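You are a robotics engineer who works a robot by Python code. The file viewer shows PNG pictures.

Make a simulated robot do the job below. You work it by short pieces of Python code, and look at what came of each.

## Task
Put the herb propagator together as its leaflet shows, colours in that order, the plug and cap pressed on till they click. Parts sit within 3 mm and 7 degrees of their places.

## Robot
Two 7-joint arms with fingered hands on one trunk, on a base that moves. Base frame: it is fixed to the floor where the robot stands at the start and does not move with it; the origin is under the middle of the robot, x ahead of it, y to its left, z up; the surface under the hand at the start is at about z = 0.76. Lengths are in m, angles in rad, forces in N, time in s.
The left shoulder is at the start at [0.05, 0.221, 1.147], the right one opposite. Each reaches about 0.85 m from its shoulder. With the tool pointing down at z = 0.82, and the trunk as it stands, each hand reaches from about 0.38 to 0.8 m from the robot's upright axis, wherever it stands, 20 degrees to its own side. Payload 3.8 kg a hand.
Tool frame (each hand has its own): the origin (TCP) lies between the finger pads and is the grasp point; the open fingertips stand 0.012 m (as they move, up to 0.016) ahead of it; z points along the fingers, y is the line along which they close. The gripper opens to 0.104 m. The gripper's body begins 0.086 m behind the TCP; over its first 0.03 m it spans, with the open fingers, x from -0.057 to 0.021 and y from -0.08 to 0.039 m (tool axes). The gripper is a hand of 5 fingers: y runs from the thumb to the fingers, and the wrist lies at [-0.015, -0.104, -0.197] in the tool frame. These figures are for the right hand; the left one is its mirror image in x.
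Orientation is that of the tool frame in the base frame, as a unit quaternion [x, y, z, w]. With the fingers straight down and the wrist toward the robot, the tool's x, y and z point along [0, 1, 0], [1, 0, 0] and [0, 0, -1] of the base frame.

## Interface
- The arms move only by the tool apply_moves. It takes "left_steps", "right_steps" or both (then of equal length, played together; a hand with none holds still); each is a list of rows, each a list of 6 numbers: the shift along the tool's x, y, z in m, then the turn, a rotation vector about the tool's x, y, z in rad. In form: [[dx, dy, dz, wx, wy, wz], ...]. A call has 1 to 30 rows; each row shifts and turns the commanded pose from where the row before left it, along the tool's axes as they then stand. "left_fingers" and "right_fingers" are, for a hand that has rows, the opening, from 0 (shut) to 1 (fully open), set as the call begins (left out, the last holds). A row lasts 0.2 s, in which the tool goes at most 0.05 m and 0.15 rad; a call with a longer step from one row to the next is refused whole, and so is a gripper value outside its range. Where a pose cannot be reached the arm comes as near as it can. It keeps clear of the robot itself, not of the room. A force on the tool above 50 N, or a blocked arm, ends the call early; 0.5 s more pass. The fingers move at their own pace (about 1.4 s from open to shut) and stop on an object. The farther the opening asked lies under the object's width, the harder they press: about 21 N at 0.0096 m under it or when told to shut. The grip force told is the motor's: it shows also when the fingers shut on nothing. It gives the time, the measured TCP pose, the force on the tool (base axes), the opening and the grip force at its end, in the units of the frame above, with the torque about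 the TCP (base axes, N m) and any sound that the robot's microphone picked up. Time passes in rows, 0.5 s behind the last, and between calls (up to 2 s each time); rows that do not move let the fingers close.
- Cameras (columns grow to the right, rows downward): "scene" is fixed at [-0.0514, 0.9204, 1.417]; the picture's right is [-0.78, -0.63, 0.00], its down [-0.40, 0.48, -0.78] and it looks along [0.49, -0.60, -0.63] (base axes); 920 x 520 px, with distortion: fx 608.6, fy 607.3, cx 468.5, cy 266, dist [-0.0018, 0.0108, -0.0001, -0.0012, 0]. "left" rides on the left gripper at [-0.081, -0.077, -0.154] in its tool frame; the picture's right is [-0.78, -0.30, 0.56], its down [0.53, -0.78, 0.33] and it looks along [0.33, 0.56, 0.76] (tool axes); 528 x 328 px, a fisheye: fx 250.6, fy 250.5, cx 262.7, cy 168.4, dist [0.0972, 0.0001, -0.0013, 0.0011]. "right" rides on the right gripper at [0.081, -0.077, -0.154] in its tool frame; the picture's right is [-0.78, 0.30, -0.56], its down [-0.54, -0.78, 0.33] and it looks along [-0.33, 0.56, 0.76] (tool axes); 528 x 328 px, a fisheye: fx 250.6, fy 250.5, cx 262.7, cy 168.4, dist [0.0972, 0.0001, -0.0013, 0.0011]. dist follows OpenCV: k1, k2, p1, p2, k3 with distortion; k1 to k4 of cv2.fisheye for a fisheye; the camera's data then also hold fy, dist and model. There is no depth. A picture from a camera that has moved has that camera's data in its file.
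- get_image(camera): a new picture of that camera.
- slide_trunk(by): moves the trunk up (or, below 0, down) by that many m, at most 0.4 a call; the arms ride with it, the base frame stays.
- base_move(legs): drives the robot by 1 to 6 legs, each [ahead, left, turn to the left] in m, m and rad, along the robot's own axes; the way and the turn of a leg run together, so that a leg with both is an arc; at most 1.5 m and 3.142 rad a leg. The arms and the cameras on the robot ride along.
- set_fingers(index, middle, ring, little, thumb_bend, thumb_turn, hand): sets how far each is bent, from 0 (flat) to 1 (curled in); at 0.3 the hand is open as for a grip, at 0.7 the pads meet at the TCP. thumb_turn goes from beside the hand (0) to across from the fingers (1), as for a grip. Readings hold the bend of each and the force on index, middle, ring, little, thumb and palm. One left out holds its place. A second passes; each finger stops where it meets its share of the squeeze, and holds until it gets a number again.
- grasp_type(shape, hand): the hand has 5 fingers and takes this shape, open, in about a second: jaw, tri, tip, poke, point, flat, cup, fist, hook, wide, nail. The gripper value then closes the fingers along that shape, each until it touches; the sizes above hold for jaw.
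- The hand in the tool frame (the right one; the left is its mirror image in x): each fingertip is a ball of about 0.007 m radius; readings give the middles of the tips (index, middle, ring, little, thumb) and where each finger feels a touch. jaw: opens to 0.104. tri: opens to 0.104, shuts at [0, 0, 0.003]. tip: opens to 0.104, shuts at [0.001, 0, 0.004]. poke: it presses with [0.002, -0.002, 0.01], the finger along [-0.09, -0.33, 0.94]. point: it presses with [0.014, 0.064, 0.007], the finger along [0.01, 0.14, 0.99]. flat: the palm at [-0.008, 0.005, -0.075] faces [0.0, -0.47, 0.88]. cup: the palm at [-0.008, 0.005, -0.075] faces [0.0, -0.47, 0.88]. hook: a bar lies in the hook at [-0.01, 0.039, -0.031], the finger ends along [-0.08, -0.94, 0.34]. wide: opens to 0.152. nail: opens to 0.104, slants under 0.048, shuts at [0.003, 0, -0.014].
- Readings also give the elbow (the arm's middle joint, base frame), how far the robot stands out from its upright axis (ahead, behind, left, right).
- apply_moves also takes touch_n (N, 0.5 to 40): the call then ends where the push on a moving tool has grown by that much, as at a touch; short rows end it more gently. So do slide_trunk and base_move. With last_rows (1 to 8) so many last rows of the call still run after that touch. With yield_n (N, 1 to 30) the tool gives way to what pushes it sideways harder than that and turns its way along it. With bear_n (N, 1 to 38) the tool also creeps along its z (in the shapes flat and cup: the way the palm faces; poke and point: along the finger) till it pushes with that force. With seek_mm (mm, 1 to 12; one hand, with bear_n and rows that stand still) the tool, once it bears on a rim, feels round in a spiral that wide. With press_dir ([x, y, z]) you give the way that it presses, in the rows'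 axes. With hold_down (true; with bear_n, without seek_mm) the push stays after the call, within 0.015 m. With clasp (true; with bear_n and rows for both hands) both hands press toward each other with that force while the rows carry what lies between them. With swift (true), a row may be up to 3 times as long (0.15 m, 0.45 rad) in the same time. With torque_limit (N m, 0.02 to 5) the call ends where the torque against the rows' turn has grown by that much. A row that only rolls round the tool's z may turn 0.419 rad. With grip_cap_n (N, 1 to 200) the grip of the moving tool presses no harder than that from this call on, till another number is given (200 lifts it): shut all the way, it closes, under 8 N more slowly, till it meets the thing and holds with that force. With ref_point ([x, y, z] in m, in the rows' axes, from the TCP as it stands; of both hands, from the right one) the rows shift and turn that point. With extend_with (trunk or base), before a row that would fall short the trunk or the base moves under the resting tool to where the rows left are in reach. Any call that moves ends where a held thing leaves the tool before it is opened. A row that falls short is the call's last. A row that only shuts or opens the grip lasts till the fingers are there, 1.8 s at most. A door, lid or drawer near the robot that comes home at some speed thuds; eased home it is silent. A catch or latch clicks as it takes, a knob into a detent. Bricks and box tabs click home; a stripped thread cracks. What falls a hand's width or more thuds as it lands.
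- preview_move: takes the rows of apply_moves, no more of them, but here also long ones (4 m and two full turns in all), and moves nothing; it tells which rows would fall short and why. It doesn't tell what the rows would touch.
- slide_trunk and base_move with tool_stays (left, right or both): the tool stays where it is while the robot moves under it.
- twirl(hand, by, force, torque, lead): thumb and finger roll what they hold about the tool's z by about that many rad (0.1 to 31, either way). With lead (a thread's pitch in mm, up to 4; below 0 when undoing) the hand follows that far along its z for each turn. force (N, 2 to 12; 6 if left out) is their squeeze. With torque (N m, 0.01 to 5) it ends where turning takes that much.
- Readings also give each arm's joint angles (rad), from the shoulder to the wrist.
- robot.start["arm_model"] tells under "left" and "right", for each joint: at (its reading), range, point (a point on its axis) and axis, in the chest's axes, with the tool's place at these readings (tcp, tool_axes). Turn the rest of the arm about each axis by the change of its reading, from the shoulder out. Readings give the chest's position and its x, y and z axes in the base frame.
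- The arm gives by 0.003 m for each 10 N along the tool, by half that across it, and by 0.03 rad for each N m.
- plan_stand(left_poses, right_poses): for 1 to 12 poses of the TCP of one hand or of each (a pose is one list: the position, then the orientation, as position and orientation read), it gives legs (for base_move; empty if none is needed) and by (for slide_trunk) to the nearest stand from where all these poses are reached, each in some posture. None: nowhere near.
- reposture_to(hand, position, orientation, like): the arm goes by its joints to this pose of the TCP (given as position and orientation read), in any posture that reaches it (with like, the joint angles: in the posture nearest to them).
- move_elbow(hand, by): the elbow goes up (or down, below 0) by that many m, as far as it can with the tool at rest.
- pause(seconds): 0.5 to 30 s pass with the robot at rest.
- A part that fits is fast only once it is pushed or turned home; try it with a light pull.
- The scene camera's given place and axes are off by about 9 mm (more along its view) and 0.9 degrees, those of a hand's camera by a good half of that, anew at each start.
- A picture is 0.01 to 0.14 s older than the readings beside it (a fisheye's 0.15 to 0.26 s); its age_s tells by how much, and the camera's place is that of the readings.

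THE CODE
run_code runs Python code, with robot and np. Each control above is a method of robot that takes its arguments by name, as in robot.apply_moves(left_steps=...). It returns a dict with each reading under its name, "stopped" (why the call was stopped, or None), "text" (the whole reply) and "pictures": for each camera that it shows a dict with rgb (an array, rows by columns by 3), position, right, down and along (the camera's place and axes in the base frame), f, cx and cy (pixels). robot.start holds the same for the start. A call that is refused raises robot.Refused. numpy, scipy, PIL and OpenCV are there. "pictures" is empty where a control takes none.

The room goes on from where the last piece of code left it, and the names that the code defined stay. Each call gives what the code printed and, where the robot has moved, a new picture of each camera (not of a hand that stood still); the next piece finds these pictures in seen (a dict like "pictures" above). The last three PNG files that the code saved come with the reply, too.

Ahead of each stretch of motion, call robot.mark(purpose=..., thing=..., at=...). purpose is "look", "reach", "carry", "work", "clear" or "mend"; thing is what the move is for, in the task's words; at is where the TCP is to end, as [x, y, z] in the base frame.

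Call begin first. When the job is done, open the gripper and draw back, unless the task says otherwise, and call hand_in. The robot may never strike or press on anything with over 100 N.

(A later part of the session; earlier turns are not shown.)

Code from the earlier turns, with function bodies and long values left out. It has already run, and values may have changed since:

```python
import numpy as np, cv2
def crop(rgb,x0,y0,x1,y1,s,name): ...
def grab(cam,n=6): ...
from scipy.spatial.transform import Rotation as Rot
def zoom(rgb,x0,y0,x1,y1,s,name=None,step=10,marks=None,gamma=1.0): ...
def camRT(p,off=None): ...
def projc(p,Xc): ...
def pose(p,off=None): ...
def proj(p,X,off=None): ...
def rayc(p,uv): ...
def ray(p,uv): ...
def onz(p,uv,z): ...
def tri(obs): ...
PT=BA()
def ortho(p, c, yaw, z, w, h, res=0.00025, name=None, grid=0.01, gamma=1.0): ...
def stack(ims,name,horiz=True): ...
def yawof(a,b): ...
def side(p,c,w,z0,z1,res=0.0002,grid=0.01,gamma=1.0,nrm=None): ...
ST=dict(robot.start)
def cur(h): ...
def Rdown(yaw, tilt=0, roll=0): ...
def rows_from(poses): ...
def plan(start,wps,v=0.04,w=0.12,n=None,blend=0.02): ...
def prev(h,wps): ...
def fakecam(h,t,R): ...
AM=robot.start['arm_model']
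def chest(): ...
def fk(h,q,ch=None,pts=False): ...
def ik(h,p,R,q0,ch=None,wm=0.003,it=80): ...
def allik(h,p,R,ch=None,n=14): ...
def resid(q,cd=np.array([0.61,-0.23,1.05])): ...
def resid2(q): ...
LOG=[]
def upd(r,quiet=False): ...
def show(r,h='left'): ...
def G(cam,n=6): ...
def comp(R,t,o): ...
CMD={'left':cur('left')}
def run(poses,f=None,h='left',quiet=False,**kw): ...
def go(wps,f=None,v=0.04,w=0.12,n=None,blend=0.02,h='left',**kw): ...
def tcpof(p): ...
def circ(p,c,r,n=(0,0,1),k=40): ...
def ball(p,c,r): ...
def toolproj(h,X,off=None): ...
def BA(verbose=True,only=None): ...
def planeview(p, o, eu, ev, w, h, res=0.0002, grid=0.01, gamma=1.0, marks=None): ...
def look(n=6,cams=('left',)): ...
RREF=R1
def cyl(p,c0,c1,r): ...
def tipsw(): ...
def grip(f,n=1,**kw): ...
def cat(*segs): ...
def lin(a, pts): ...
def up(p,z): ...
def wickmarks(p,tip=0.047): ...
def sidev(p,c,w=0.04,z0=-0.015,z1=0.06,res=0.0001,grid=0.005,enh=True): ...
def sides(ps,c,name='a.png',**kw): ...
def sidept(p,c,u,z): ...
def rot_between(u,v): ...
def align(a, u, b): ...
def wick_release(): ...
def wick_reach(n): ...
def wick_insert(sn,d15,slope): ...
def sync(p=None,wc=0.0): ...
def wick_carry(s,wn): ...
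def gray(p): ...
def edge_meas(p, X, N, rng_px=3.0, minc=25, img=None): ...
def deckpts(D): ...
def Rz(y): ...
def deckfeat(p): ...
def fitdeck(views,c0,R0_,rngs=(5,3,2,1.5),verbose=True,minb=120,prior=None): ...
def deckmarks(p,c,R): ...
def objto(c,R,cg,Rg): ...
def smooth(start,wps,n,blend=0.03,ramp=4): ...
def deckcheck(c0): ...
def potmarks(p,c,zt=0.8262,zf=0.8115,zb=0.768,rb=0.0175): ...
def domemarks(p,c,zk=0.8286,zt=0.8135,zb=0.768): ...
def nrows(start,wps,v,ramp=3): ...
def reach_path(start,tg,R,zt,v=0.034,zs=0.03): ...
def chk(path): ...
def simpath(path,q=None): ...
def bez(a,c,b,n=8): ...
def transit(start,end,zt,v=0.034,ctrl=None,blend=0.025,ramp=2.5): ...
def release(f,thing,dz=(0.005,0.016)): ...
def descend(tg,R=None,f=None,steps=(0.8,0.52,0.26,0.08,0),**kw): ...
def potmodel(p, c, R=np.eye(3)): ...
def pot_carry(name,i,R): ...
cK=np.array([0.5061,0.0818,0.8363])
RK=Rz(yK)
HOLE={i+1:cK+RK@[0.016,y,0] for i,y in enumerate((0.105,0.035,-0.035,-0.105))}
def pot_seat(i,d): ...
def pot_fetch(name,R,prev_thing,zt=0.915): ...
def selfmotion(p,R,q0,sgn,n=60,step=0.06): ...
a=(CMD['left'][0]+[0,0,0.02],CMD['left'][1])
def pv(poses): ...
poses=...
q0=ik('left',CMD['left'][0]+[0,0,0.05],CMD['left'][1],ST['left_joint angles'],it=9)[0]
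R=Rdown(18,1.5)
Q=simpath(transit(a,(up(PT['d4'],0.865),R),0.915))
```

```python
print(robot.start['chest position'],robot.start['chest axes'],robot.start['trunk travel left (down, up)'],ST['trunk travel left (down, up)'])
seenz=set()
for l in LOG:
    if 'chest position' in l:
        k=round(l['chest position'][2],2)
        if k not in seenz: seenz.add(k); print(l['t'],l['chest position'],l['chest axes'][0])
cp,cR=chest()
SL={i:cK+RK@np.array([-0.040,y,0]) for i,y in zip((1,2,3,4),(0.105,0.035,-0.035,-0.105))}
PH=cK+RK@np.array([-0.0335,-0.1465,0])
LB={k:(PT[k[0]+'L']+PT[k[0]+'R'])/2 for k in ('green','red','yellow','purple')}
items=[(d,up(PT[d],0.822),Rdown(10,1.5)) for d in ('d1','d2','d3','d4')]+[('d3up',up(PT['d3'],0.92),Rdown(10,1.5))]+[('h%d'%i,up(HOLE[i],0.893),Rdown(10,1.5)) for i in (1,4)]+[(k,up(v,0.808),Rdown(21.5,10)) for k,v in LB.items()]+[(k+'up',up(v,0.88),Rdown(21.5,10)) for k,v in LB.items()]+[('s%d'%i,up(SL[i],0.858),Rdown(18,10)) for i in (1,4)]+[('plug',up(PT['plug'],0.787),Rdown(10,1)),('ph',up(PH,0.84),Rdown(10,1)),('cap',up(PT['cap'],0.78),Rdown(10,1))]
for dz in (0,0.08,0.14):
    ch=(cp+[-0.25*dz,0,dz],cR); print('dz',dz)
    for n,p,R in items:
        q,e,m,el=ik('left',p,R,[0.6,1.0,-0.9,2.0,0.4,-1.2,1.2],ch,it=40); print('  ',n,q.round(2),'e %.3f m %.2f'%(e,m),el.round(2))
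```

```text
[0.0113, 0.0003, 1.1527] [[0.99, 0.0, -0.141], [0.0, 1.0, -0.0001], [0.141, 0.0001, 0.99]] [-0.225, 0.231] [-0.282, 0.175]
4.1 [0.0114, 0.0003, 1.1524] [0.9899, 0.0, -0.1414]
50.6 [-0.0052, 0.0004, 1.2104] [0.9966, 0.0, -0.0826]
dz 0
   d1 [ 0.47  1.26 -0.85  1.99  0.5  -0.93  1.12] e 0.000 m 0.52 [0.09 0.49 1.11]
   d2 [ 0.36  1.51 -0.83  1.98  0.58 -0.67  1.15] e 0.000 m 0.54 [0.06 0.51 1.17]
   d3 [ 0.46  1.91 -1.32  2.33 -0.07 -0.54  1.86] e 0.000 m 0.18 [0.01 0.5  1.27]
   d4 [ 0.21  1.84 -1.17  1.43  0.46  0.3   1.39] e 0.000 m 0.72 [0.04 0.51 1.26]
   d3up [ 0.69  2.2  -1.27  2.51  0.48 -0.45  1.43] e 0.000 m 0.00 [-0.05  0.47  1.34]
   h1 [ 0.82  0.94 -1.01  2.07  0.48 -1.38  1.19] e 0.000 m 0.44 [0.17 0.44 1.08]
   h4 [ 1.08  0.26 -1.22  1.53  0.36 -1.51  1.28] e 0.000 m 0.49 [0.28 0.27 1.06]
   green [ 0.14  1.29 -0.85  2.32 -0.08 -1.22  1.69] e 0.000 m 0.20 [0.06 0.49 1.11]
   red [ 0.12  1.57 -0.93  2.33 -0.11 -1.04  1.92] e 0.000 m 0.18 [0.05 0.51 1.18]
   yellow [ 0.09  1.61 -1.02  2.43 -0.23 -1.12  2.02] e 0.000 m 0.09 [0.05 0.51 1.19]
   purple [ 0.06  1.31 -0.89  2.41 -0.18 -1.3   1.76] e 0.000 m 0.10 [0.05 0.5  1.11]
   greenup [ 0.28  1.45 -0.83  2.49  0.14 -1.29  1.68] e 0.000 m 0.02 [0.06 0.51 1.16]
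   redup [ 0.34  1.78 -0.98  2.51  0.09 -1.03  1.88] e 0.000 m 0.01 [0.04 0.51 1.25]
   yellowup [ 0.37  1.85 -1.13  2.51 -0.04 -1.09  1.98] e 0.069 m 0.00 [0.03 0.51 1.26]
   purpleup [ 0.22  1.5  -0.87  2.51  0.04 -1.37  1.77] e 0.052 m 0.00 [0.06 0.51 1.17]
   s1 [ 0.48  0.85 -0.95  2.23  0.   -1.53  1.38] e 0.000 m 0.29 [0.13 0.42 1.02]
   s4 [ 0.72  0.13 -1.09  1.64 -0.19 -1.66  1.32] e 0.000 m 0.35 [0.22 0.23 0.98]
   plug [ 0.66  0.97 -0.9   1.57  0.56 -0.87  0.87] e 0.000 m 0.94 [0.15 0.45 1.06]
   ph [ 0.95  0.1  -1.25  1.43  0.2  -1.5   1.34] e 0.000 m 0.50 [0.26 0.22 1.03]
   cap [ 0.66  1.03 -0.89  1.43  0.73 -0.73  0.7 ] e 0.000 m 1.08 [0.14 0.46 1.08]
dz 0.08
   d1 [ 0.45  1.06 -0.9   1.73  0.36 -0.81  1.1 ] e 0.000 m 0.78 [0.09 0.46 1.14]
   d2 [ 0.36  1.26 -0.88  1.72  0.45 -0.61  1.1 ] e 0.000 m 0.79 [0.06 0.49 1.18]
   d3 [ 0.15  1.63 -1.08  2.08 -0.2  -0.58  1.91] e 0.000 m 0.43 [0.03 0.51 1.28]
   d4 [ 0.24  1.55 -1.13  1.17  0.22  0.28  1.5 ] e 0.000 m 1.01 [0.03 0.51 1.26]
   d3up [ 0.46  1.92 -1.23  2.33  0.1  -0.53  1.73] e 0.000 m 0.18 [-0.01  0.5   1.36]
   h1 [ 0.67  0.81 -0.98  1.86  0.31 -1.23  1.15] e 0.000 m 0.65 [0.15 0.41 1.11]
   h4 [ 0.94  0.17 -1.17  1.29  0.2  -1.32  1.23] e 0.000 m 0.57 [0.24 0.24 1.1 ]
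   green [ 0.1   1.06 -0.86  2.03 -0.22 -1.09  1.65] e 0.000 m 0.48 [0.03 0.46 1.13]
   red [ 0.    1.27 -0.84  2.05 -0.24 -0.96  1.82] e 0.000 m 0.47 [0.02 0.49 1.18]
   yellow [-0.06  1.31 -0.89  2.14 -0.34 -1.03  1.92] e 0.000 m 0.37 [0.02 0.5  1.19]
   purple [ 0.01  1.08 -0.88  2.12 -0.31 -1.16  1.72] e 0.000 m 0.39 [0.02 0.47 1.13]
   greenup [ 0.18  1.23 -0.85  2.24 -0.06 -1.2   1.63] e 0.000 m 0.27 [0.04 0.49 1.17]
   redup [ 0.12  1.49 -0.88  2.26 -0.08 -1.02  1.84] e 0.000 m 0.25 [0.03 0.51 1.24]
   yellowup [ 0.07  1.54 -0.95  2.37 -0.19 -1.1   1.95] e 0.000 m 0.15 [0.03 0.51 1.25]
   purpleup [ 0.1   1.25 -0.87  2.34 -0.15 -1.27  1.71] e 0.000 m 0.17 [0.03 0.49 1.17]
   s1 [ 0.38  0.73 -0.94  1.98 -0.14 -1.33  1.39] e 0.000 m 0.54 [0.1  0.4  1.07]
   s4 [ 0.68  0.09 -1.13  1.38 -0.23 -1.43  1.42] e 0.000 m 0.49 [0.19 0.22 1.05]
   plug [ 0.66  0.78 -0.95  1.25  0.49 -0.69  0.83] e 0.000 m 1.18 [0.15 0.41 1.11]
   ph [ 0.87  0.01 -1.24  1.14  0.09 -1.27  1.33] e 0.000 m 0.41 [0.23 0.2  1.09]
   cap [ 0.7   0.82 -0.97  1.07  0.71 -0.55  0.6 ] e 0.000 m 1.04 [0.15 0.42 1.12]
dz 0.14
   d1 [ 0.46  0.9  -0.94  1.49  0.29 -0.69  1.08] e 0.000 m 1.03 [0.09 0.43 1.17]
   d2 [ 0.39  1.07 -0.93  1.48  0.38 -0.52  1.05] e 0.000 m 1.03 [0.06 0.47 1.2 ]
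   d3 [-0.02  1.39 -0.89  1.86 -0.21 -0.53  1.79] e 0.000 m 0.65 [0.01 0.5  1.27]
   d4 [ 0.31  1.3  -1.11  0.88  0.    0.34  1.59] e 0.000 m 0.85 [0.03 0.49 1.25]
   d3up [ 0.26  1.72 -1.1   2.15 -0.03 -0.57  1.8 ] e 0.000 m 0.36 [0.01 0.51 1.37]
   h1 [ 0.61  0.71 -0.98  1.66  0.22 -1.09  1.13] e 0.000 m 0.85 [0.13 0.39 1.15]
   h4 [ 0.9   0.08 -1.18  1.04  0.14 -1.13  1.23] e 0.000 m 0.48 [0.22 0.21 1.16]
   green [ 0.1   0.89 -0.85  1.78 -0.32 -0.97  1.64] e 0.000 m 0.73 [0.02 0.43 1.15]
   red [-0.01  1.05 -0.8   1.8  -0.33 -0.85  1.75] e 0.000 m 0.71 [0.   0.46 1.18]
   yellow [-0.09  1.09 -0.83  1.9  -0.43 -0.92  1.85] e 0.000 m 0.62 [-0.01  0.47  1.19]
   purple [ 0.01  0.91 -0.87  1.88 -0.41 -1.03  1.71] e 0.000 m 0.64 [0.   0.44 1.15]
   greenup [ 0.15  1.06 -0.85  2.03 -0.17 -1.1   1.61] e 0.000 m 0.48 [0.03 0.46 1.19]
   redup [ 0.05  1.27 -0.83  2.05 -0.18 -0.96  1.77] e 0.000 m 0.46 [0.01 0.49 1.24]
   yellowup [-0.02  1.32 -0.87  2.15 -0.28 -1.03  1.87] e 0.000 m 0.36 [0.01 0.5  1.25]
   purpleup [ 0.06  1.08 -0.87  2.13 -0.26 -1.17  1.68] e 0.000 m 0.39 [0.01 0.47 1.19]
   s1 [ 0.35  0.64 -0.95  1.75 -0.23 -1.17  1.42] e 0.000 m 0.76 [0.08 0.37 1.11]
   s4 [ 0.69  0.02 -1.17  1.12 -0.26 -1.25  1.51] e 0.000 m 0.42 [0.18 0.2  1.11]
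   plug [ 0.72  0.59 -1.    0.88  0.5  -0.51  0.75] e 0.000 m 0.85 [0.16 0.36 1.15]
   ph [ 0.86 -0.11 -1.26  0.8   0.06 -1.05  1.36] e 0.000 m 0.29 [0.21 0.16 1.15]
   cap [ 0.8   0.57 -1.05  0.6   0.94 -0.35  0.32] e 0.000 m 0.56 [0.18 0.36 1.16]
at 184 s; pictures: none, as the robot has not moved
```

```python
r=release(0.58,'green pot',(0.006,0.02))
p0=CMD['left'][0]
robot.mark(purpose='clear',thing='green pot',at=(p0+[0,0,0.11]).tolist())
r=robot.slide_trunk(by=0.11); upd(r)
CMD['left']=cur('left'); CMD['right']=cur('right')
print(ST['chest position'],ST['chest axes'],ST['left_joint angles'],ST['right_position'])
q0=np.array(ST['left_joint angles'])
for d in ('d1','d2','d3'):
    R=Rdown(10,1.5); tg=up(PT[d],0.885)
    q1,e,m,el=ik('left',tg,R,[0.6,1.0,-0.9,2.0,0.4,-1.2,1.2],it=9)
    print(d,'target',q1.round(2),round(e,4),el.round(2))
    for s in np.linspace(0,1,9):
        P,RR,J=fk('left',q0+(q1-q0)*s,None,True); print('   ',P.round(3),RR[:,2].round(2),J[3][0].round(2))
```

```text
t 186.5 stop: None | pos [0.4919 0.1868 0.8701] zax [ 0.018 -0.    -1.   ] yaw -9.7 F [0.5, 0.2, 0.2] M [0.01, -0.01, 0.02] open 0.0596 grip 0.1 ff [0.0, 0.1, 0.0, 0.0, 0.0, 0.0]
    {"left joints allow a turn about the tool's z of": [1.571, -0.873]}
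    cmd [0.4913 0.1857 0.87  ] meas-cmd [0.0006 0.0011 0.0001] [0. 0. 0.]
t 188.5 stop: None | pos [0.4908 0.1866 0.9787] zax [ 0.018 -0.003 -1.   ] yaw -10.0 F [0.8, 1.0, -0.1] M [-0.02, -0.02, 0.01] open 0.0596 grip 0.0 ff [0.0, 0.0, 0.0, 0.0, 0.1, 0.1]
[-0.0252, 0.0004, 1.3204] [[0.9999, 0.0, -0.0133], [0.0, 1.0, -0.0003], [0.0133, 0.0003, 0.9999]] [-1.154, 2.353, 0.627, 1.943, 0.696, -0.597, 1.546] [0.6784, -0.1342, 1.094]
d1 target [ 0.44  1.13 -0.94  1.82  0.42 -0.85  1.12] 0.0 [0.09 0.48 1.2 ]
    [0.491 0.187 0.979] [ 0.02 -0.   -1.  ] [0.22 0.42 1.38]
    [0.512 0.31  1.008] [ 0.09  0.12 -0.99] [0.18 0.45 1.4 ]
    [0.502 0.411 1.026] [ 0.11  0.21 -0.97] [0.13 0.48 1.4 ]
    [0.476 0.48  1.024] [ 0.1   0.24 -0.97] [0.09 0.5  1.38]
    [0.448 0.514 1.001] [ 0.07  0.22 -0.97] [0.06 0.51 1.35]
    [0.431 0.51  0.965] [ 0.04  0.17 -0.98] [0.04 0.51 1.31]
    [0.43  0.472 0.926] [ 0.03  0.1  -0.99] [0.04 0.51 1.27]
    [0.444 0.406 0.897] [ 0.02  0.04 -1.  ] [0.06 0.5  1.23]
    [0.466 0.322 0.885] [ 0.03  0.   -1.  ] [0.09 0.48 1.2 ]
d2 target [ 0.34  1.34 -0.91  1.81  0.5  -0.64  1.11] 0.0 [0.06 0.5  1.24]
    [0.491 0.187 0.979] [ 0.02 -0.   -1.  ] [0.22 0.42 1.38]
    [0.51  0.297 1.003] [ 0.08  0.11 -0.99] [0.19 0.45 1.4 ]
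    [0.504 0.39  1.021] [ 0.1   0.19 -0.98] [0.14 0.47 1.41]
    [0.483 0.461 1.023] [ 0.09  0.22 -0.97] [0.1  0.49 1.4 ]
    [0.457 0.503 1.009] [ 0.08  0.21 -0.97] [0.07 0.5  1.38]
    [0.435 0.516 0.98 ] [ 0.06  0.18 -0.98] [0.05 0.51 1.35]
    [0.424 0.499 0.945] [ 0.04  0.12 -0.99] [0.04 0.51 1.31]
    [0.426 0.458 0.911] [ 0.03  0.06 -1.  ] [0.04 0.51 1.27]
    [0.438 0.398 0.885] [ 0.03  0.   -1.  ] [0.06 0.5  1.24]
d3 target [ 0.14  1.73 -1.11  2.17 -0.14 -0.58  1.9 ] 0.0 [0.02 0.51 1.34]
    [0.491 0.187 0.979] [ 0.02 -0.   -1.  ] [0.22 0.42 1.38]
    [0.49  0.274 0.984] [ 0.06  0.1  -0.99] [0.2  0.44 1.4 ]
    [0.475 0.349 0.988] [ 0.08  0.17 -0.98] [0.17 0.45 1.42]
    [0.448 0.407 0.986] [ 0.07  0.22 -0.97] [0.13 0.47 1.42]
    [0.415 0.446 0.976] [ 0.06  0.22 -0.97] [0.1  0.49 1.41]
    [0.38  0.464 0.958] [ 0.05  0.2  -0.98] [0.07 0.5  1.4 ]
    [0.347 0.461 0.935] [ 0.04  0.16 -0.99] [0.05 0.5  1.39]
    [0.319 0.438 0.909] [ 0.03  0.09 -1.  ] [0.03 0.51 1.36]
    [0.297 0.4   0.885] [ 0.03  0.   -1.  ] [0.02 0.51 1.34]
at 188 s; pictures: scene, right, left
```

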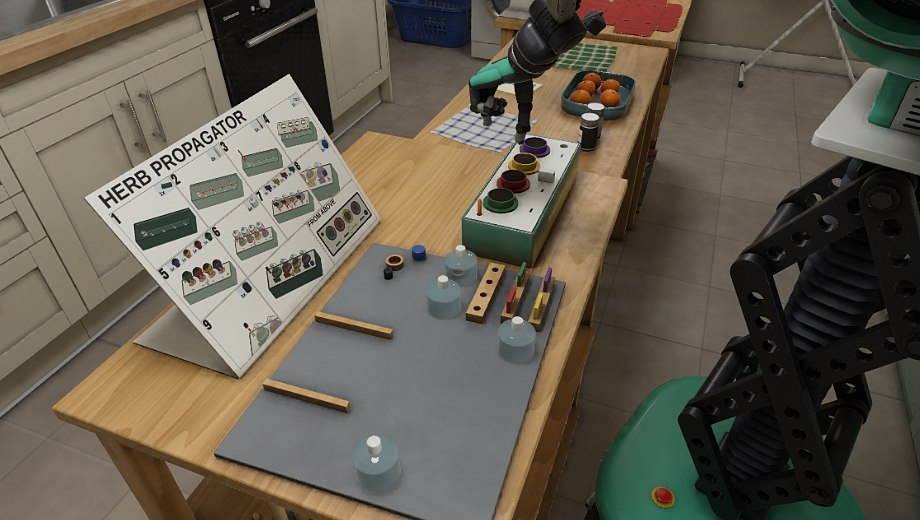

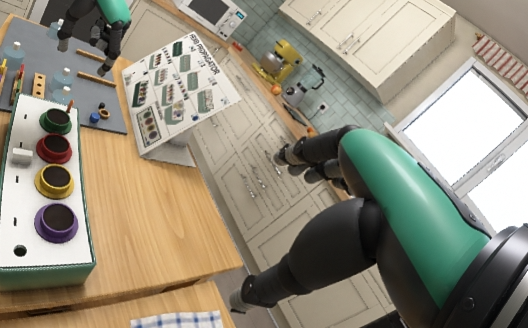

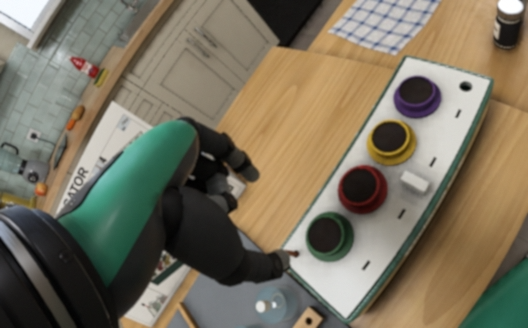

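```python
ps=look(6,('left','right','scene')); P188=ps
print('RT' in ps[1], tcpof(ps[1]), cur('right'))
ims=[]
for p in ps:
    row=[]
    for i in (1,2,3,4):
        c=HOLE[i]; u=proj(p,c+[0,0,0.008]); s={'left':6.5,'right':7,'scene':10}[p['cam']]; hw=220/s
        row.append(zoom(p['rgb'],u[0]-hw,u[1]-hw*0.85,u[0]+hw,u[1]+hw*0.85,s,marks=potmodel(p,c)[:2],gamma=0.7))
    ims.append(stack(row,'b.png'))
stack(ims,'b.png',False)
q0=np.array(ST['left_joint angles'])
for yaw in (10,25):
    R=Rdown(yaw,1.5); tg=up(PT['d4'],0.875)
    q1,e,m,el=ik('left',tg,R,[0.4,1.2,-1.0,1.2,0.2,0.0,1.4],it=9)
    print(d,'target',q1.round(2),round(e,4),el.round(2))
    for s in np.linspace(0,1,9):
        P,RR,J=fk('left',q0+(q1-q0)*s,None,True); print('   ',P.round(3),RR[:,2].round(2),J[3][0].round(2))
```

```text
cam-implied tcp [0.4919 0.1869 0.9793] minus cmd [0.0011 0.0003 0.0006] [ 0.0013  0.0013 -0.0002]
False (array([ 0.6777, -0.1363,  1.095 ]), array([[-0.9381,  0.2746,  0.2113],
       [ 0.342 ,  0.8313,  0.4382],
       [-0.0553,  0.4833, -0.8737]])) (array([ 0.6784, -0.1342,  1.094 ]), array([[-0.9389,  0.2748,  0.2071],
       [ 0.3401,  0.833 ,  0.4364],
       [-0.0526,  0.4802, -0.8756]]))
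d3 target [ 0.25  1.63 -1.21  1.25  0.24  0.27  1.5 ] 0.0 [0.03 0.51 1.31]
    [0.491 0.187 0.979] [ 0.02 -0.   -1.  ] [0.22 0.42 1.38]
    [0.523 0.302 0.997] [ 0.09  0.07 -0.99] [0.19 0.44 1.4 ]
    [0.528 0.413 1.016] [ 0.14  0.14 -0.98] [0.16 0.46 1.41]
    [0.509 0.511 1.026] [ 0.16  0.18 -0.97] [0.12 0.48 1.42]
    [0.471 0.59  1.022] [ 0.15  0.19 -0.97] [0.09 0.49 1.41]
    [0.425 0.644 1.001] [ 0.14  0.17 -0.97] [0.06 0.5  1.39]
    [0.378 0.673 0.966] [ 0.11  0.13 -0.98] [0.04 0.51 1.37]
    [0.338 0.679 0.921] [ 0.07  0.07 -0.99] [0.03 0.51 1.34]
    [0.306 0.666 0.875] [ 0.03  0.   -1.  ] [0.03 0.51 1.31]
d3 target [ 0.45  1.66 -1.39  1.38  0.12  0.01  1.82] 0.0001 [0.02 0.51 1.32]
    [0.491 0.187 0.979] [ 0.02 -0.   -1.  ] [0.22 0.42 1.38]
    [0.522 0.309 1.001] [ 0.1   0.09 -0.99] [0.19 0.44 1.41]
    [0.524 0.425 1.024] [ 0.15  0.16 -0.98] [0.15 0.46 1.42]
    [0.5   0.525 1.038] [ 0.16  0.21 -0.96] [0.12 0.48 1.42]
    [0.459 0.604 1.033] [ 0.16  0.22 -0.96] [0.08 0.49 1.42]
    [0.412 0.656 1.01 ] [ 0.14  0.2  -0.97] [0.05 0.5  1.4 ]
    [0.367 0.681 0.971] [ 0.11  0.15 -0.98] [0.03 0.51 1.37]
    [0.331 0.682 0.924] [ 0.07  0.08 -0.99] [0.02 0.51 1.35]
    [0.307 0.666 0.875] [ 0.02  0.01 -1.  ] [0.02 0.51 1.32]
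at 188 s; pictures: b.png
```

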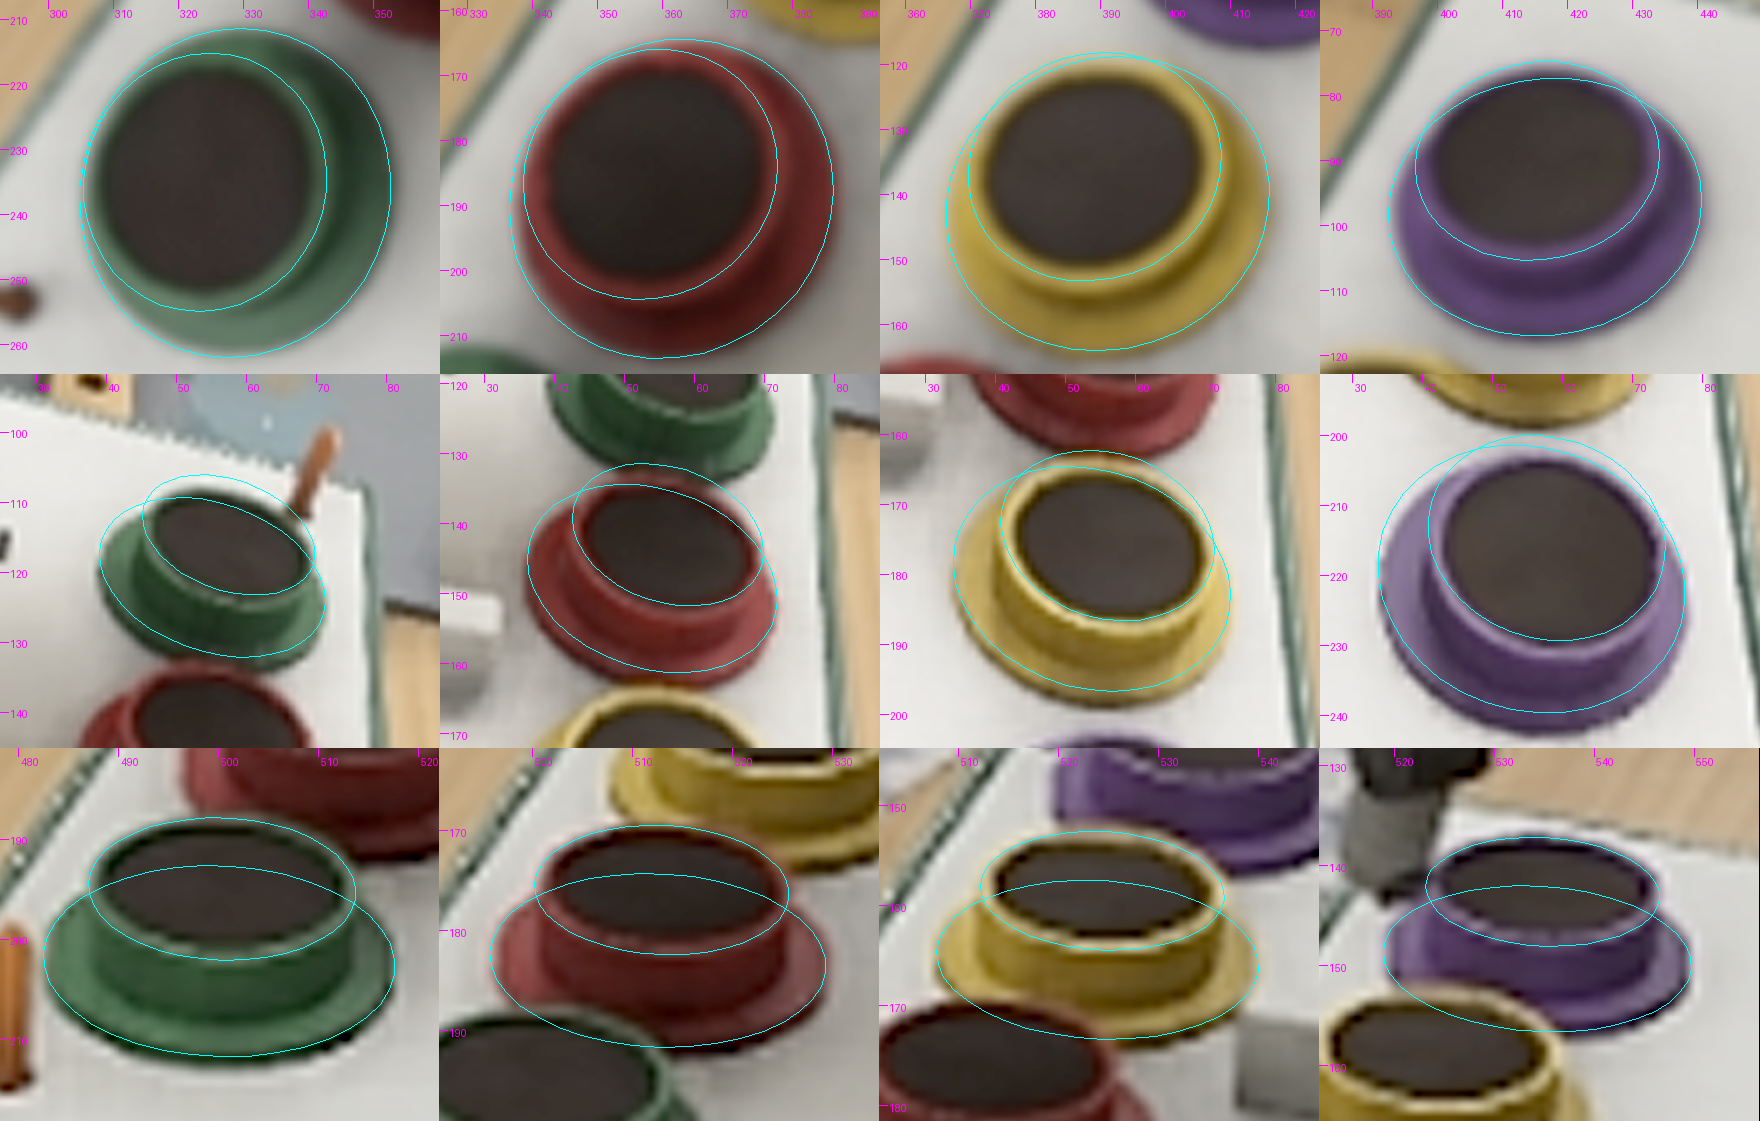

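```python
from scipy.optimize import least_squares
from scipy.ndimage import map_coordinates
def ringedge(p,c,r,dr=0.004,k=48,ang=None,sign=1,ch=None):
    # radial edge search in the plane of the circle; returns pixel points
    im=p['rgb'].astype(float); g=im.max(2) if ch is None else ch(im)
    out=[]
    for t in (np.linspace(0,2*np.pi,k,endpoint=False) if ang is None else ang):
        rs=np.linspace(r-dr,r+dr,41); X=c+rs[:,None]*np.array([np.cos(t),np.sin(t),0]); uv=proj(p,X)
        v=map_coordinates(g,[uv[:,1],uv[:,0]],order=3,mode='nearest'); dv=np.gradient(v)*sign; j=np.argmax(dv)
        if 0<j<40: out.append((uv[j],dv[j]))
    return np.array([o[0] for o in out]),np.array([o[1] for o in out])
def fitc(p,uv,z):
    X=onz(p,uv,z)[:,:2]
    f=lambda a:np.linalg.norm(X-a[:2],axis=1)-a[2]
    s=least_squares(f,np.r_[X.mean(0),0.02],loss='soft_l1',f_scale=0.0004); return s.x,np.std(f(s.x))
for i in (1,2,3,4):
    for p in P188:
        uv,w=ringedge(p,HOLE[i]+[0,0,0.0177],0.0205,dr=0.0045)
        a,s=fitc(p,uv,0.854); print(i,p['cam'],((a[:2]-HOLE[i][:2])*1000).round(1),round(a[2]*1000,1),round(s*1000,2),len(uv))
```

```text
1 left [1.1 0.2] 21.4 0.86 46
1 right [ 1.4 -3.2] 21.4 0.88 44
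1 scene [ 1.  -0.8] 21.3 0.7 48
2 left [ 0.4 -0.4] 21.1 0.9 46
2 right [ 1.1 -3.2] 21.2 0.74 41
2 scene [ 1.  -1.6] 21.3 0.73 48
3 left [-0.4  0.9] 20.4 0.2 48
3 right [ 1.2 -2.7] 20.8 0.37 48
3 scene [ 0.8 -0.5] 20.7 0.77 48
4 left [ 0.2 -0.6] 21.0 0.75 46
4 right [ 1.4 -3. ] 21.3 0.45 45
4 scene [ 1.4 -3.1] 21.5 0.7 45
at 188 s; pictures: none, as the robot has not moved
```

```python
def flange_obs(p,c,r=0.0308):
    t=pose(p)[1]; a0=np.arctan2(t[1]-c[1],t[0]-c[0])
    near=a0+np.radians(np.arange(-85,86,6)); far=a0+np.radians(np.r_[np.arange(96,126,6),-np.arange(96,126,6)])
    g=lambda im:im.min(2)
    u1,w1=ringedge(p,c,r,0.004,ang=near,ch=g); u2,w2=ringedge(p,c+[0,0,0.003],r,0.004,ang=far,ch=g)
    th=0.55*np.median(w1)
    return u1[w1>th],u2[w2>th]
def flange_fit(p,ob,c):
    X=np.r_[onz(p,ob[0],c[2]),onz(p,ob[1],c[2]+0.003)][:,:2] if len(ob[1]) else onz(p,ob[0],c[2])[:,:2]
    f=lambda a:np.r_[np.linalg.norm(X-a[:2],axis=1)-a[2],2*(a[2]-0.0308)]
    s=least_squares(f,np.r_[c[:2],0.0308],loss='soft_l1',f_scale=0.0004); return s.x,np.std(f(s.x)),len(X)
FO={}
for i in (1,2,3,4):
    for p in P188:
        ob=flange_obs(p,HOLE[i]); FO[i,p['cam']]=ob
        a,s,n=flange_fit(p,ob,HOLE[i]); print(i,p['cam'],((a[:2]-HOLE[i][:2])*1000).round(1),round(a[2]*1000,1),round(s*1000,2),n)
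```

```text
1 left [-0.1 -0.6] 30.5 0.16 37
1 right [ 1.5 -4. ] 30.8 0.27 28
1 scene [ 0.4 -0.7] 31.0 0.3 38
2 left [-0.8 -0.7] 30.4 0.23 39
2 right [ 0.8 -3.8] 30.8 0.43 34
2 scene [-0.1 -1.2] 31.0 0.27 28
3 left [-1.   0.8] 30.6 0.26 39
3 right [ 1.1 -2.6] 30.9 0.26 33
3 scene [0.5 0.2] 30.8 0.89 26
4 left [-0.4 -0.3] 30.5 0.18 39
4 right [ 1.3 -3.5] 30.8 0.19 37
4 scene [ 0.9 -1.6] 30.9 0.42 25
at 188 s; pictures: none, as the robot has not moved
```

```python
POT={1:HOLE[1]+[0.0001,-0.0006,0],2:HOLE[2]+[-0.0005,-0.0009,0],3:HOLE[3]+[-0.0003,0.0006,0],4:HOLE[4]+[0.0002,-0.0007,0]}
RREF_old=RREF; RREF=P188[1]; Rr,tr=pose(RREF); RREF['RT']=(Rr,tr+[-0.0013,0.0031,0])
print(ST['left_fingertips'])
R=Rdown(10,1.5); tg=up(PT['d4'],0.875)
q1=ik('left',tg,R,[0.4,1.2,-1.0,1.2,0.2,0.0,1.4],it=9)[0]
for q,el in selfmotion(tg,R,q1,-1,n=30)[::5]: print(q.round(2),el.round(3))
p2=transit((up(PT['d4'],0.822),R),(up(POT[4],0.92),R),0.95)
Q=simpath(p2,ik('left',up(PT['d4'],0.822),R,q1,it=9)[0]); print(Q[::3].round(2))
```

```text
[[-0.0005, 0.0368, 0.0043], [0.0093, -0.0037, -0.0475], [0.0245, -0.0067, -0.0549], [0.0361, -0.0086, -0.0606], [0.0002, -0.0379, 0.0037]]
[ 0.25  1.63 -1.21  1.25  0.24  0.27  1.5 ] [0.027 0.514 1.311]
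[ 0.46  1.62 -1.41  1.25  0.18  0.27  1.54] [0.025 0.515 1.31 ]
[ 0.68  1.62 -1.61  1.25  0.13  0.27  1.58] [0.023 0.515 1.308]
[ 0.89  1.62 -1.81  1.25  0.08  0.26  1.62] [0.02  0.514 1.306]
[ 1.11  1.63 -2.    1.25  0.02  0.26  1.66] [0.018 0.514 1.304]
[ 1.32  1.64 -2.2   1.25 -0.05  0.26  1.71] [0.015 0.514 1.302]
[ 1.53  1.65 -2.38  1.25 -0.14  0.27  1.78] [0.011 0.514 1.299]
max joint step [0.15 0.1  0.15 0.1  0.08 0.08 0.08] j4 max 1.93 end [-1.15  2.57  0.86  1.64  0.85 -0.99  2.08]
[[ 0.27  1.45 -1.23  1.07  0.28  0.3   1.41]
 [ 0.28  1.65 -1.23  1.27  0.22  0.27  1.53]
 [ 0.16  1.86 -1.07  1.52  0.09  0.19  1.76]
 [-0.25  1.93 -0.64  1.74  0.07 -0.05  1.93]
 [-0.62  2.06 -0.24  1.87  0.22 -0.27  1.97]
 [-0.87  2.23  0.08  1.93  0.36 -0.46  2.03]
 [-1.04  2.48  0.3   1.91  0.54 -0.59  2.11]
 [-1.15  2.57  0.58  1.81  0.74 -0.76  2.  ]
 [-1.15  2.57  0.78  1.71  0.85 -0.9   1.97]
 [-1.15  2.57  0.89  1.65  0.89 -1.    2.02]]
at 188 s; pictures: none, as the robot has not moved
```

```python
R=Rdown(10,1.5); tg=up(PT['d4'],0.875)
for like in ([-0.5,1.2,-0.4,1.25,-0.5,0.3,2.0],[0,1.2,-0.8,1.25,0.2,0.3,1.5]):
    q1,e,m,el=ik('left',tg,R,like,it=9); print(q1.round(2),e,el.round(3))
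    for sg in (-1,1):
        print('sg',sg)
        for q,el in selfmotion(tg,R,q1,sg,n=60)[::6]: print(q.round(2),el.round(3))
print('d2')
tg=up(PT['d2'],0.875); q1=ik('left',tg,R,[0.34,1.34,-0.91,1.81,0.5,-0.64,1.11],it=9)[0]
for sg in (-1,1):
    print('sg',sg)
    for q,el in selfmotion(tg,R,q1,sg,n=50)[::6]: print(q.round(2),el.round(3))
```

```text
[-1.15  1.41  0.43  1.25 -0.55  0.3   2.07] 0.006089342960303213 [-0.006  0.512  1.282]
sg -1
[-1.15  1.41  0.43  1.25 -0.55  0.3   2.08] [-0.007  0.512  1.282]
[-1.    1.34  0.37  1.25 -0.81  0.34  2.24] [-0.018  0.508  1.267]
[-0.86  1.25  0.37  1.25 -1.09  0.41  2.39] [-0.032  0.501  1.246]
[-0.73  1.12  0.42  1.25 -1.35  0.53  2.48] [-0.044  0.489  1.216]
[-0.58  0.97  0.5   1.25 -1.59  0.67  2.5 ] [-0.049  0.471  1.179]
[-0.43  0.82  0.61  1.25 -1.81  0.83  2.47] [-0.043  0.447  1.142]
[-0.28  0.68  0.74  1.25 -2.01  0.98  2.41] [-0.026  0.421  1.109]
[-0.12  0.56  0.88  1.25 -2.21  1.12  2.31] [0.003 0.395 1.084]
[ 0.05  0.45  1.03  1.25 -2.41  1.24  2.19] [0.04  0.372 1.069]
[ 0.22  0.37  1.18  1.25 -2.62  1.33  2.06] [0.08  0.353 1.066]
[ 0.4   0.32  1.35  1.25 -2.82  1.4   1.91] [0.122 0.34  1.074]
sg 1
[-1.15  1.41  0.43  1.25 -0.55  0.3   2.08] [-0.007  0.512  1.282]
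[-0.25  1.65 -0.76  1.25  0.41  0.28  1.38] 8.599997856420416e-08 [0.036 0.514 1.317]
sg -1
[-0.25  1.65 -0.76  1.25  0.41  0.28  1.38] [0.036 0.514 1.317]
[ 0.    1.63 -0.98  1.25  0.31  0.27  1.45] [0.031 0.514 1.314]
[ 0.26  1.63 -1.21  1.25  0.24  0.27  1.51] [0.027 0.514 1.311]
[ 0.51  1.62 -1.45  1.25  0.17  0.27  1.55] [0.024 0.515 1.309]
[ 0.77  1.62 -1.69  1.25  0.11  0.27  1.6 ] [0.022 0.515 1.307]
[ 1.03  1.63 -1.93  1.25  0.04  0.26  1.65] [0.019 0.514 1.305]
[ 1.28  1.63 -2.17  1.25 -0.03  0.26  1.7 ] [0.015 0.514 1.302]
[ 1.53  1.65 -2.39  1.25 -0.14  0.27  1.78] [0.011 0.514 1.299]
[ 1.77  1.68 -2.57  1.25 -0.3   0.27  1.9 ] [0.004 0.513 1.293]
sg 1
[-0.25  1.65 -0.76  1.25  0.41  0.28  1.38] [0.036 0.514 1.317]
[-0.49  1.68 -0.56  1.25  0.56  0.3   1.28] [0.044 0.513 1.321]
[-0.71  1.73 -0.43  1.25  0.77  0.33  1.14] [0.057 0.512 1.328]
[-0.88  1.81 -0.37  1.25  1.02  0.39  1.  ] [0.078 0.507 1.336]
[-1.04  1.93 -0.38  1.25  1.28  0.49  0.9 ] [0.108 0.499 1.342]
d2
sg -1
[ 0.33  1.32 -0.91  1.79  0.48 -0.63  1.12] [0.062 0.498 1.235]
[ 0.12  1.26 -0.65  1.79  0.5  -0.67  1.01] [0.05  0.494 1.216]
[-0.05  1.15 -0.4   1.79  0.51 -0.72  0.86] [0.034 0.483 1.189]
[-0.15  0.99 -0.19  1.79  0.51 -0.8   0.66] [0.016 0.462 1.152]
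[-0.19  0.78 -0.02  1.79  0.49 -0.89  0.44] [0.002 0.427 1.111]
[-0.17  0.56  0.13  1.79  0.44 -0.97  0.22] [-0.002  0.38   1.074]
[-0.12  0.34  0.27  1.79  0.37 -1.05  0.  ] [0.005 0.327 1.046]
[-0.05  0.13  0.41  1.79  0.28 -1.12 -0.22] [0.024 0.271 1.031]
[ 0.05 -0.07  0.56  1.78  0.19 -1.17 -0.43] [0.052 0.218 1.029]
sg 1
[ 0.33  1.32 -0.91  1.79  0.48 -0.63  1.12] [0.062 0.498 1.235]
[ 0.56  1.35 -1.18  1.79  0.46 -0.61  1.2 ] [0.072 0.5   1.248]
[ 0.79  1.36 -1.44  1.79  0.44 -0.59  1.28] [0.08  0.501 1.259]
[ 1.03  1.36 -1.7   1.79  0.42 -0.57  1.35] [0.088 0.501 1.269]
[ 1.26  1.35 -1.96  1.79  0.39 -0.55  1.43] [0.097 0.5   1.28 ]
[ 1.48  1.32 -2.22  1.79  0.36 -0.53  1.53] [0.108 0.498 1.292]
[ 1.68  1.26 -2.47  1.79  0.31 -0.51  1.67] [0.122 0.494 1.307]
at 188 s; pictures: none, as the robot has not moved
```

```python
R=Rdown(10,1.5); tg=up(PT['d2'],0.875)
robot.mark(purpose='reach',thing='dome',at=up(tg,0.825).tolist())
r=robot.reposture_to(hand='left',position=tg.tolist(),orientation=Rot.from_matrix(R).as_quat().tolist(),like=[0.4,1.32,-0.98,1.79,0.48,-0.63,1.14]); upd(r)
CMD['left']=(tg,R); print(ST['left_joint angles'],ST['left_elbow'],cur('left')[0]-tg)
ps=look(4,('left','right','scene'))
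ims=[]
for p in (ps[0],ps[2]):
    u=proj(p,up(PT['d2'],0.81)); s={'left':6,'scene':12}[p['cam']]; hw=400/s
    ims.append(zoom(p['rgb'],u[0]-hw,u[1]-hw,u[0]+hw,u[1]+hw,s,marks=domemarks(p,PT['d2'],zt=0.804),gamma=0.8))
stack(ims,'a.png')
```

```text
t 191.7 stop: None | pos [0.4373 0.3982 0.8745] zax [ 0.022  0.008 -1.   ] yaw 10.1 F [0.0, -0.4, 0.3] M [-0.03, -0.05, 0.0] open 0.0598 grip 0.0 ff [0.0, 0.1, 0.0, 0.1, 0.1, 0.0]
[0.349, 1.314, -0.93, 1.78, 0.476, -0.634, 1.121] [0.0649, 0.4967, 1.2376] [-0.0003  0.0004 -0.0005]
cam-implied tcp [0.4378 0.398  0.8747] minus cmd [ 0.0002  0.0002 -0.0003] [0.0032 0.0026 0.0011]
at 192 s; pictures: scene, left, a.png
```

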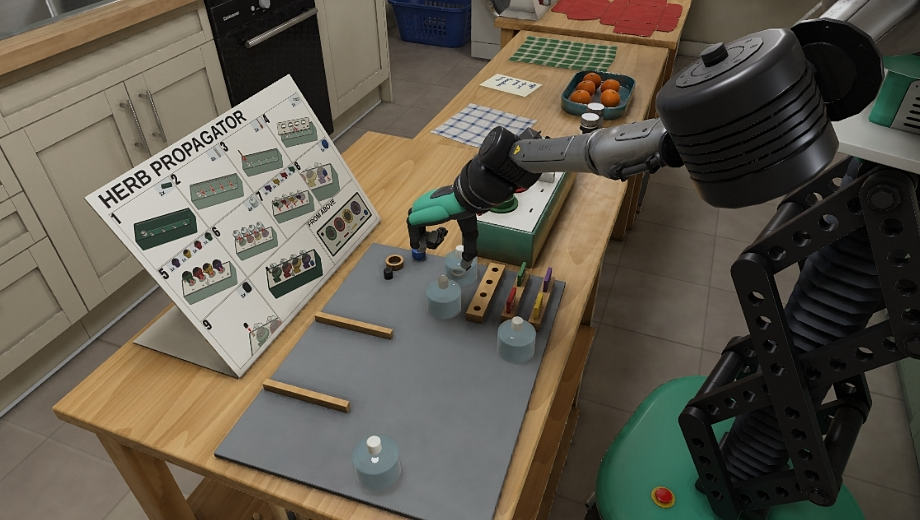

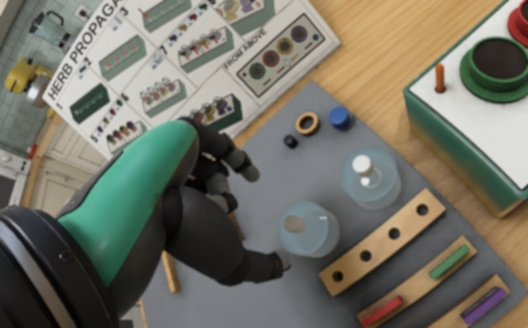

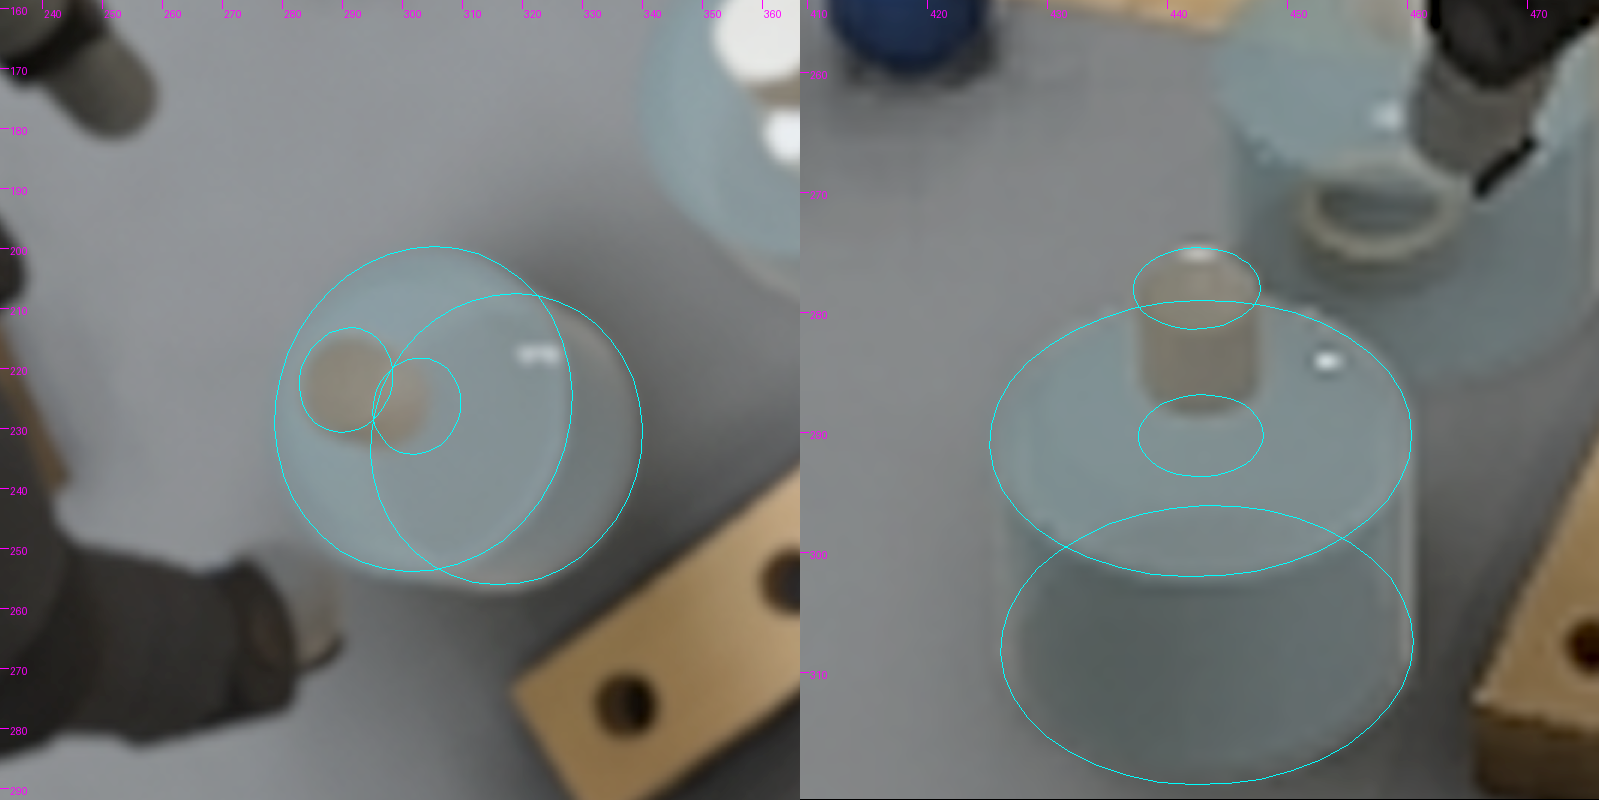

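```python
sync(wc=0.5)
tg=np.array([0.4374,0.3980,0.8250])
r=descend(tg,R,f=0.30); assert r['stopped'] is None
r=grip(0.0,grip_cap_n=8); print(ST['left_fingertips'],ST['left_joint angles'])
ps=look(3,('left','right','scene'))
ims=[]
for p in (ps[0],ps[2]):
    u=proj(p,up(PT['d2'],0.81)); s={'left':6,'scene':12}[p['cam']]; hw=400/s
    ims.append(zoom(p['rgb'],u[0]-hw,u[1]-hw,u[0]+hw,u[1]+hw,s,marks=domemarks(p,PT['d2'],zt=0.804),gamma=0.8))
stack(ims,'a.png')
```

```text
t 193.2 stop: None | pos [0.4372 0.3977 0.8252] zax [ 0.022  0.005 -1.   ] yaw 10.2 F [-0.7, 0.2, -0.2] M [-0.02, 0.0, -0.03] open 0.0318 grip 0.1 ff [0.1, 0.0, 0.0, 0.1, 0.0, 0.0]
    {"left joints allow a turn about the tool's z of": [0.349, -2.967]}
    cmd [0.4374 0.398  0.825 ] meas-cmd [-0.0002 -0.0003  0.0002] [0.0002 0.0035 0.004 ]
t 194.9 stop: None | pos [0.4378 0.399  0.824 ] zax [ 0.022  0.005 -1.   ] yaw 10.2 F [-0.7, 0.3, -0.5] M [0.01, 0.01, -0.02] open 0.0135 grip 7.6 ff [7.0, 0.0, 0.0, 0.1, 7.1, 0.0]
    {'left_mean force': [-0.17, 0.08, -0.06], 'left_touch': [[-0.0013, 0.0081, 0.0041], None, None, None, [-0.0007, -0.0078, 0.0034]], "left joints allow a turn about the tool's z of": [0.349, -2.967]}
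    cmd [0.4374 0.398  0.825 ] meas-cmd [ 0.0004  0.001  -0.001 ] [0.0002 0.0035 0.004 ]
[[-0.0011, 0.0119, 0.0041], [0.0072, -0.0026, -0.0518], [0.0251, -0.0069, -0.0607], [0.0363, -0.0066, -0.0666], [0.0003, -0.0135, 0.0034]] [0.311, 1.192, -0.941, 1.634, 0.377, -0.571, 1.138]
cam-implied tcp [0.4378 0.3973 0.8251] minus cmd [ 0.0004 -0.0007  0.0001] [0.0022 0.001  0.0043]
at 195 s; pictures: scene, left, a.png
```

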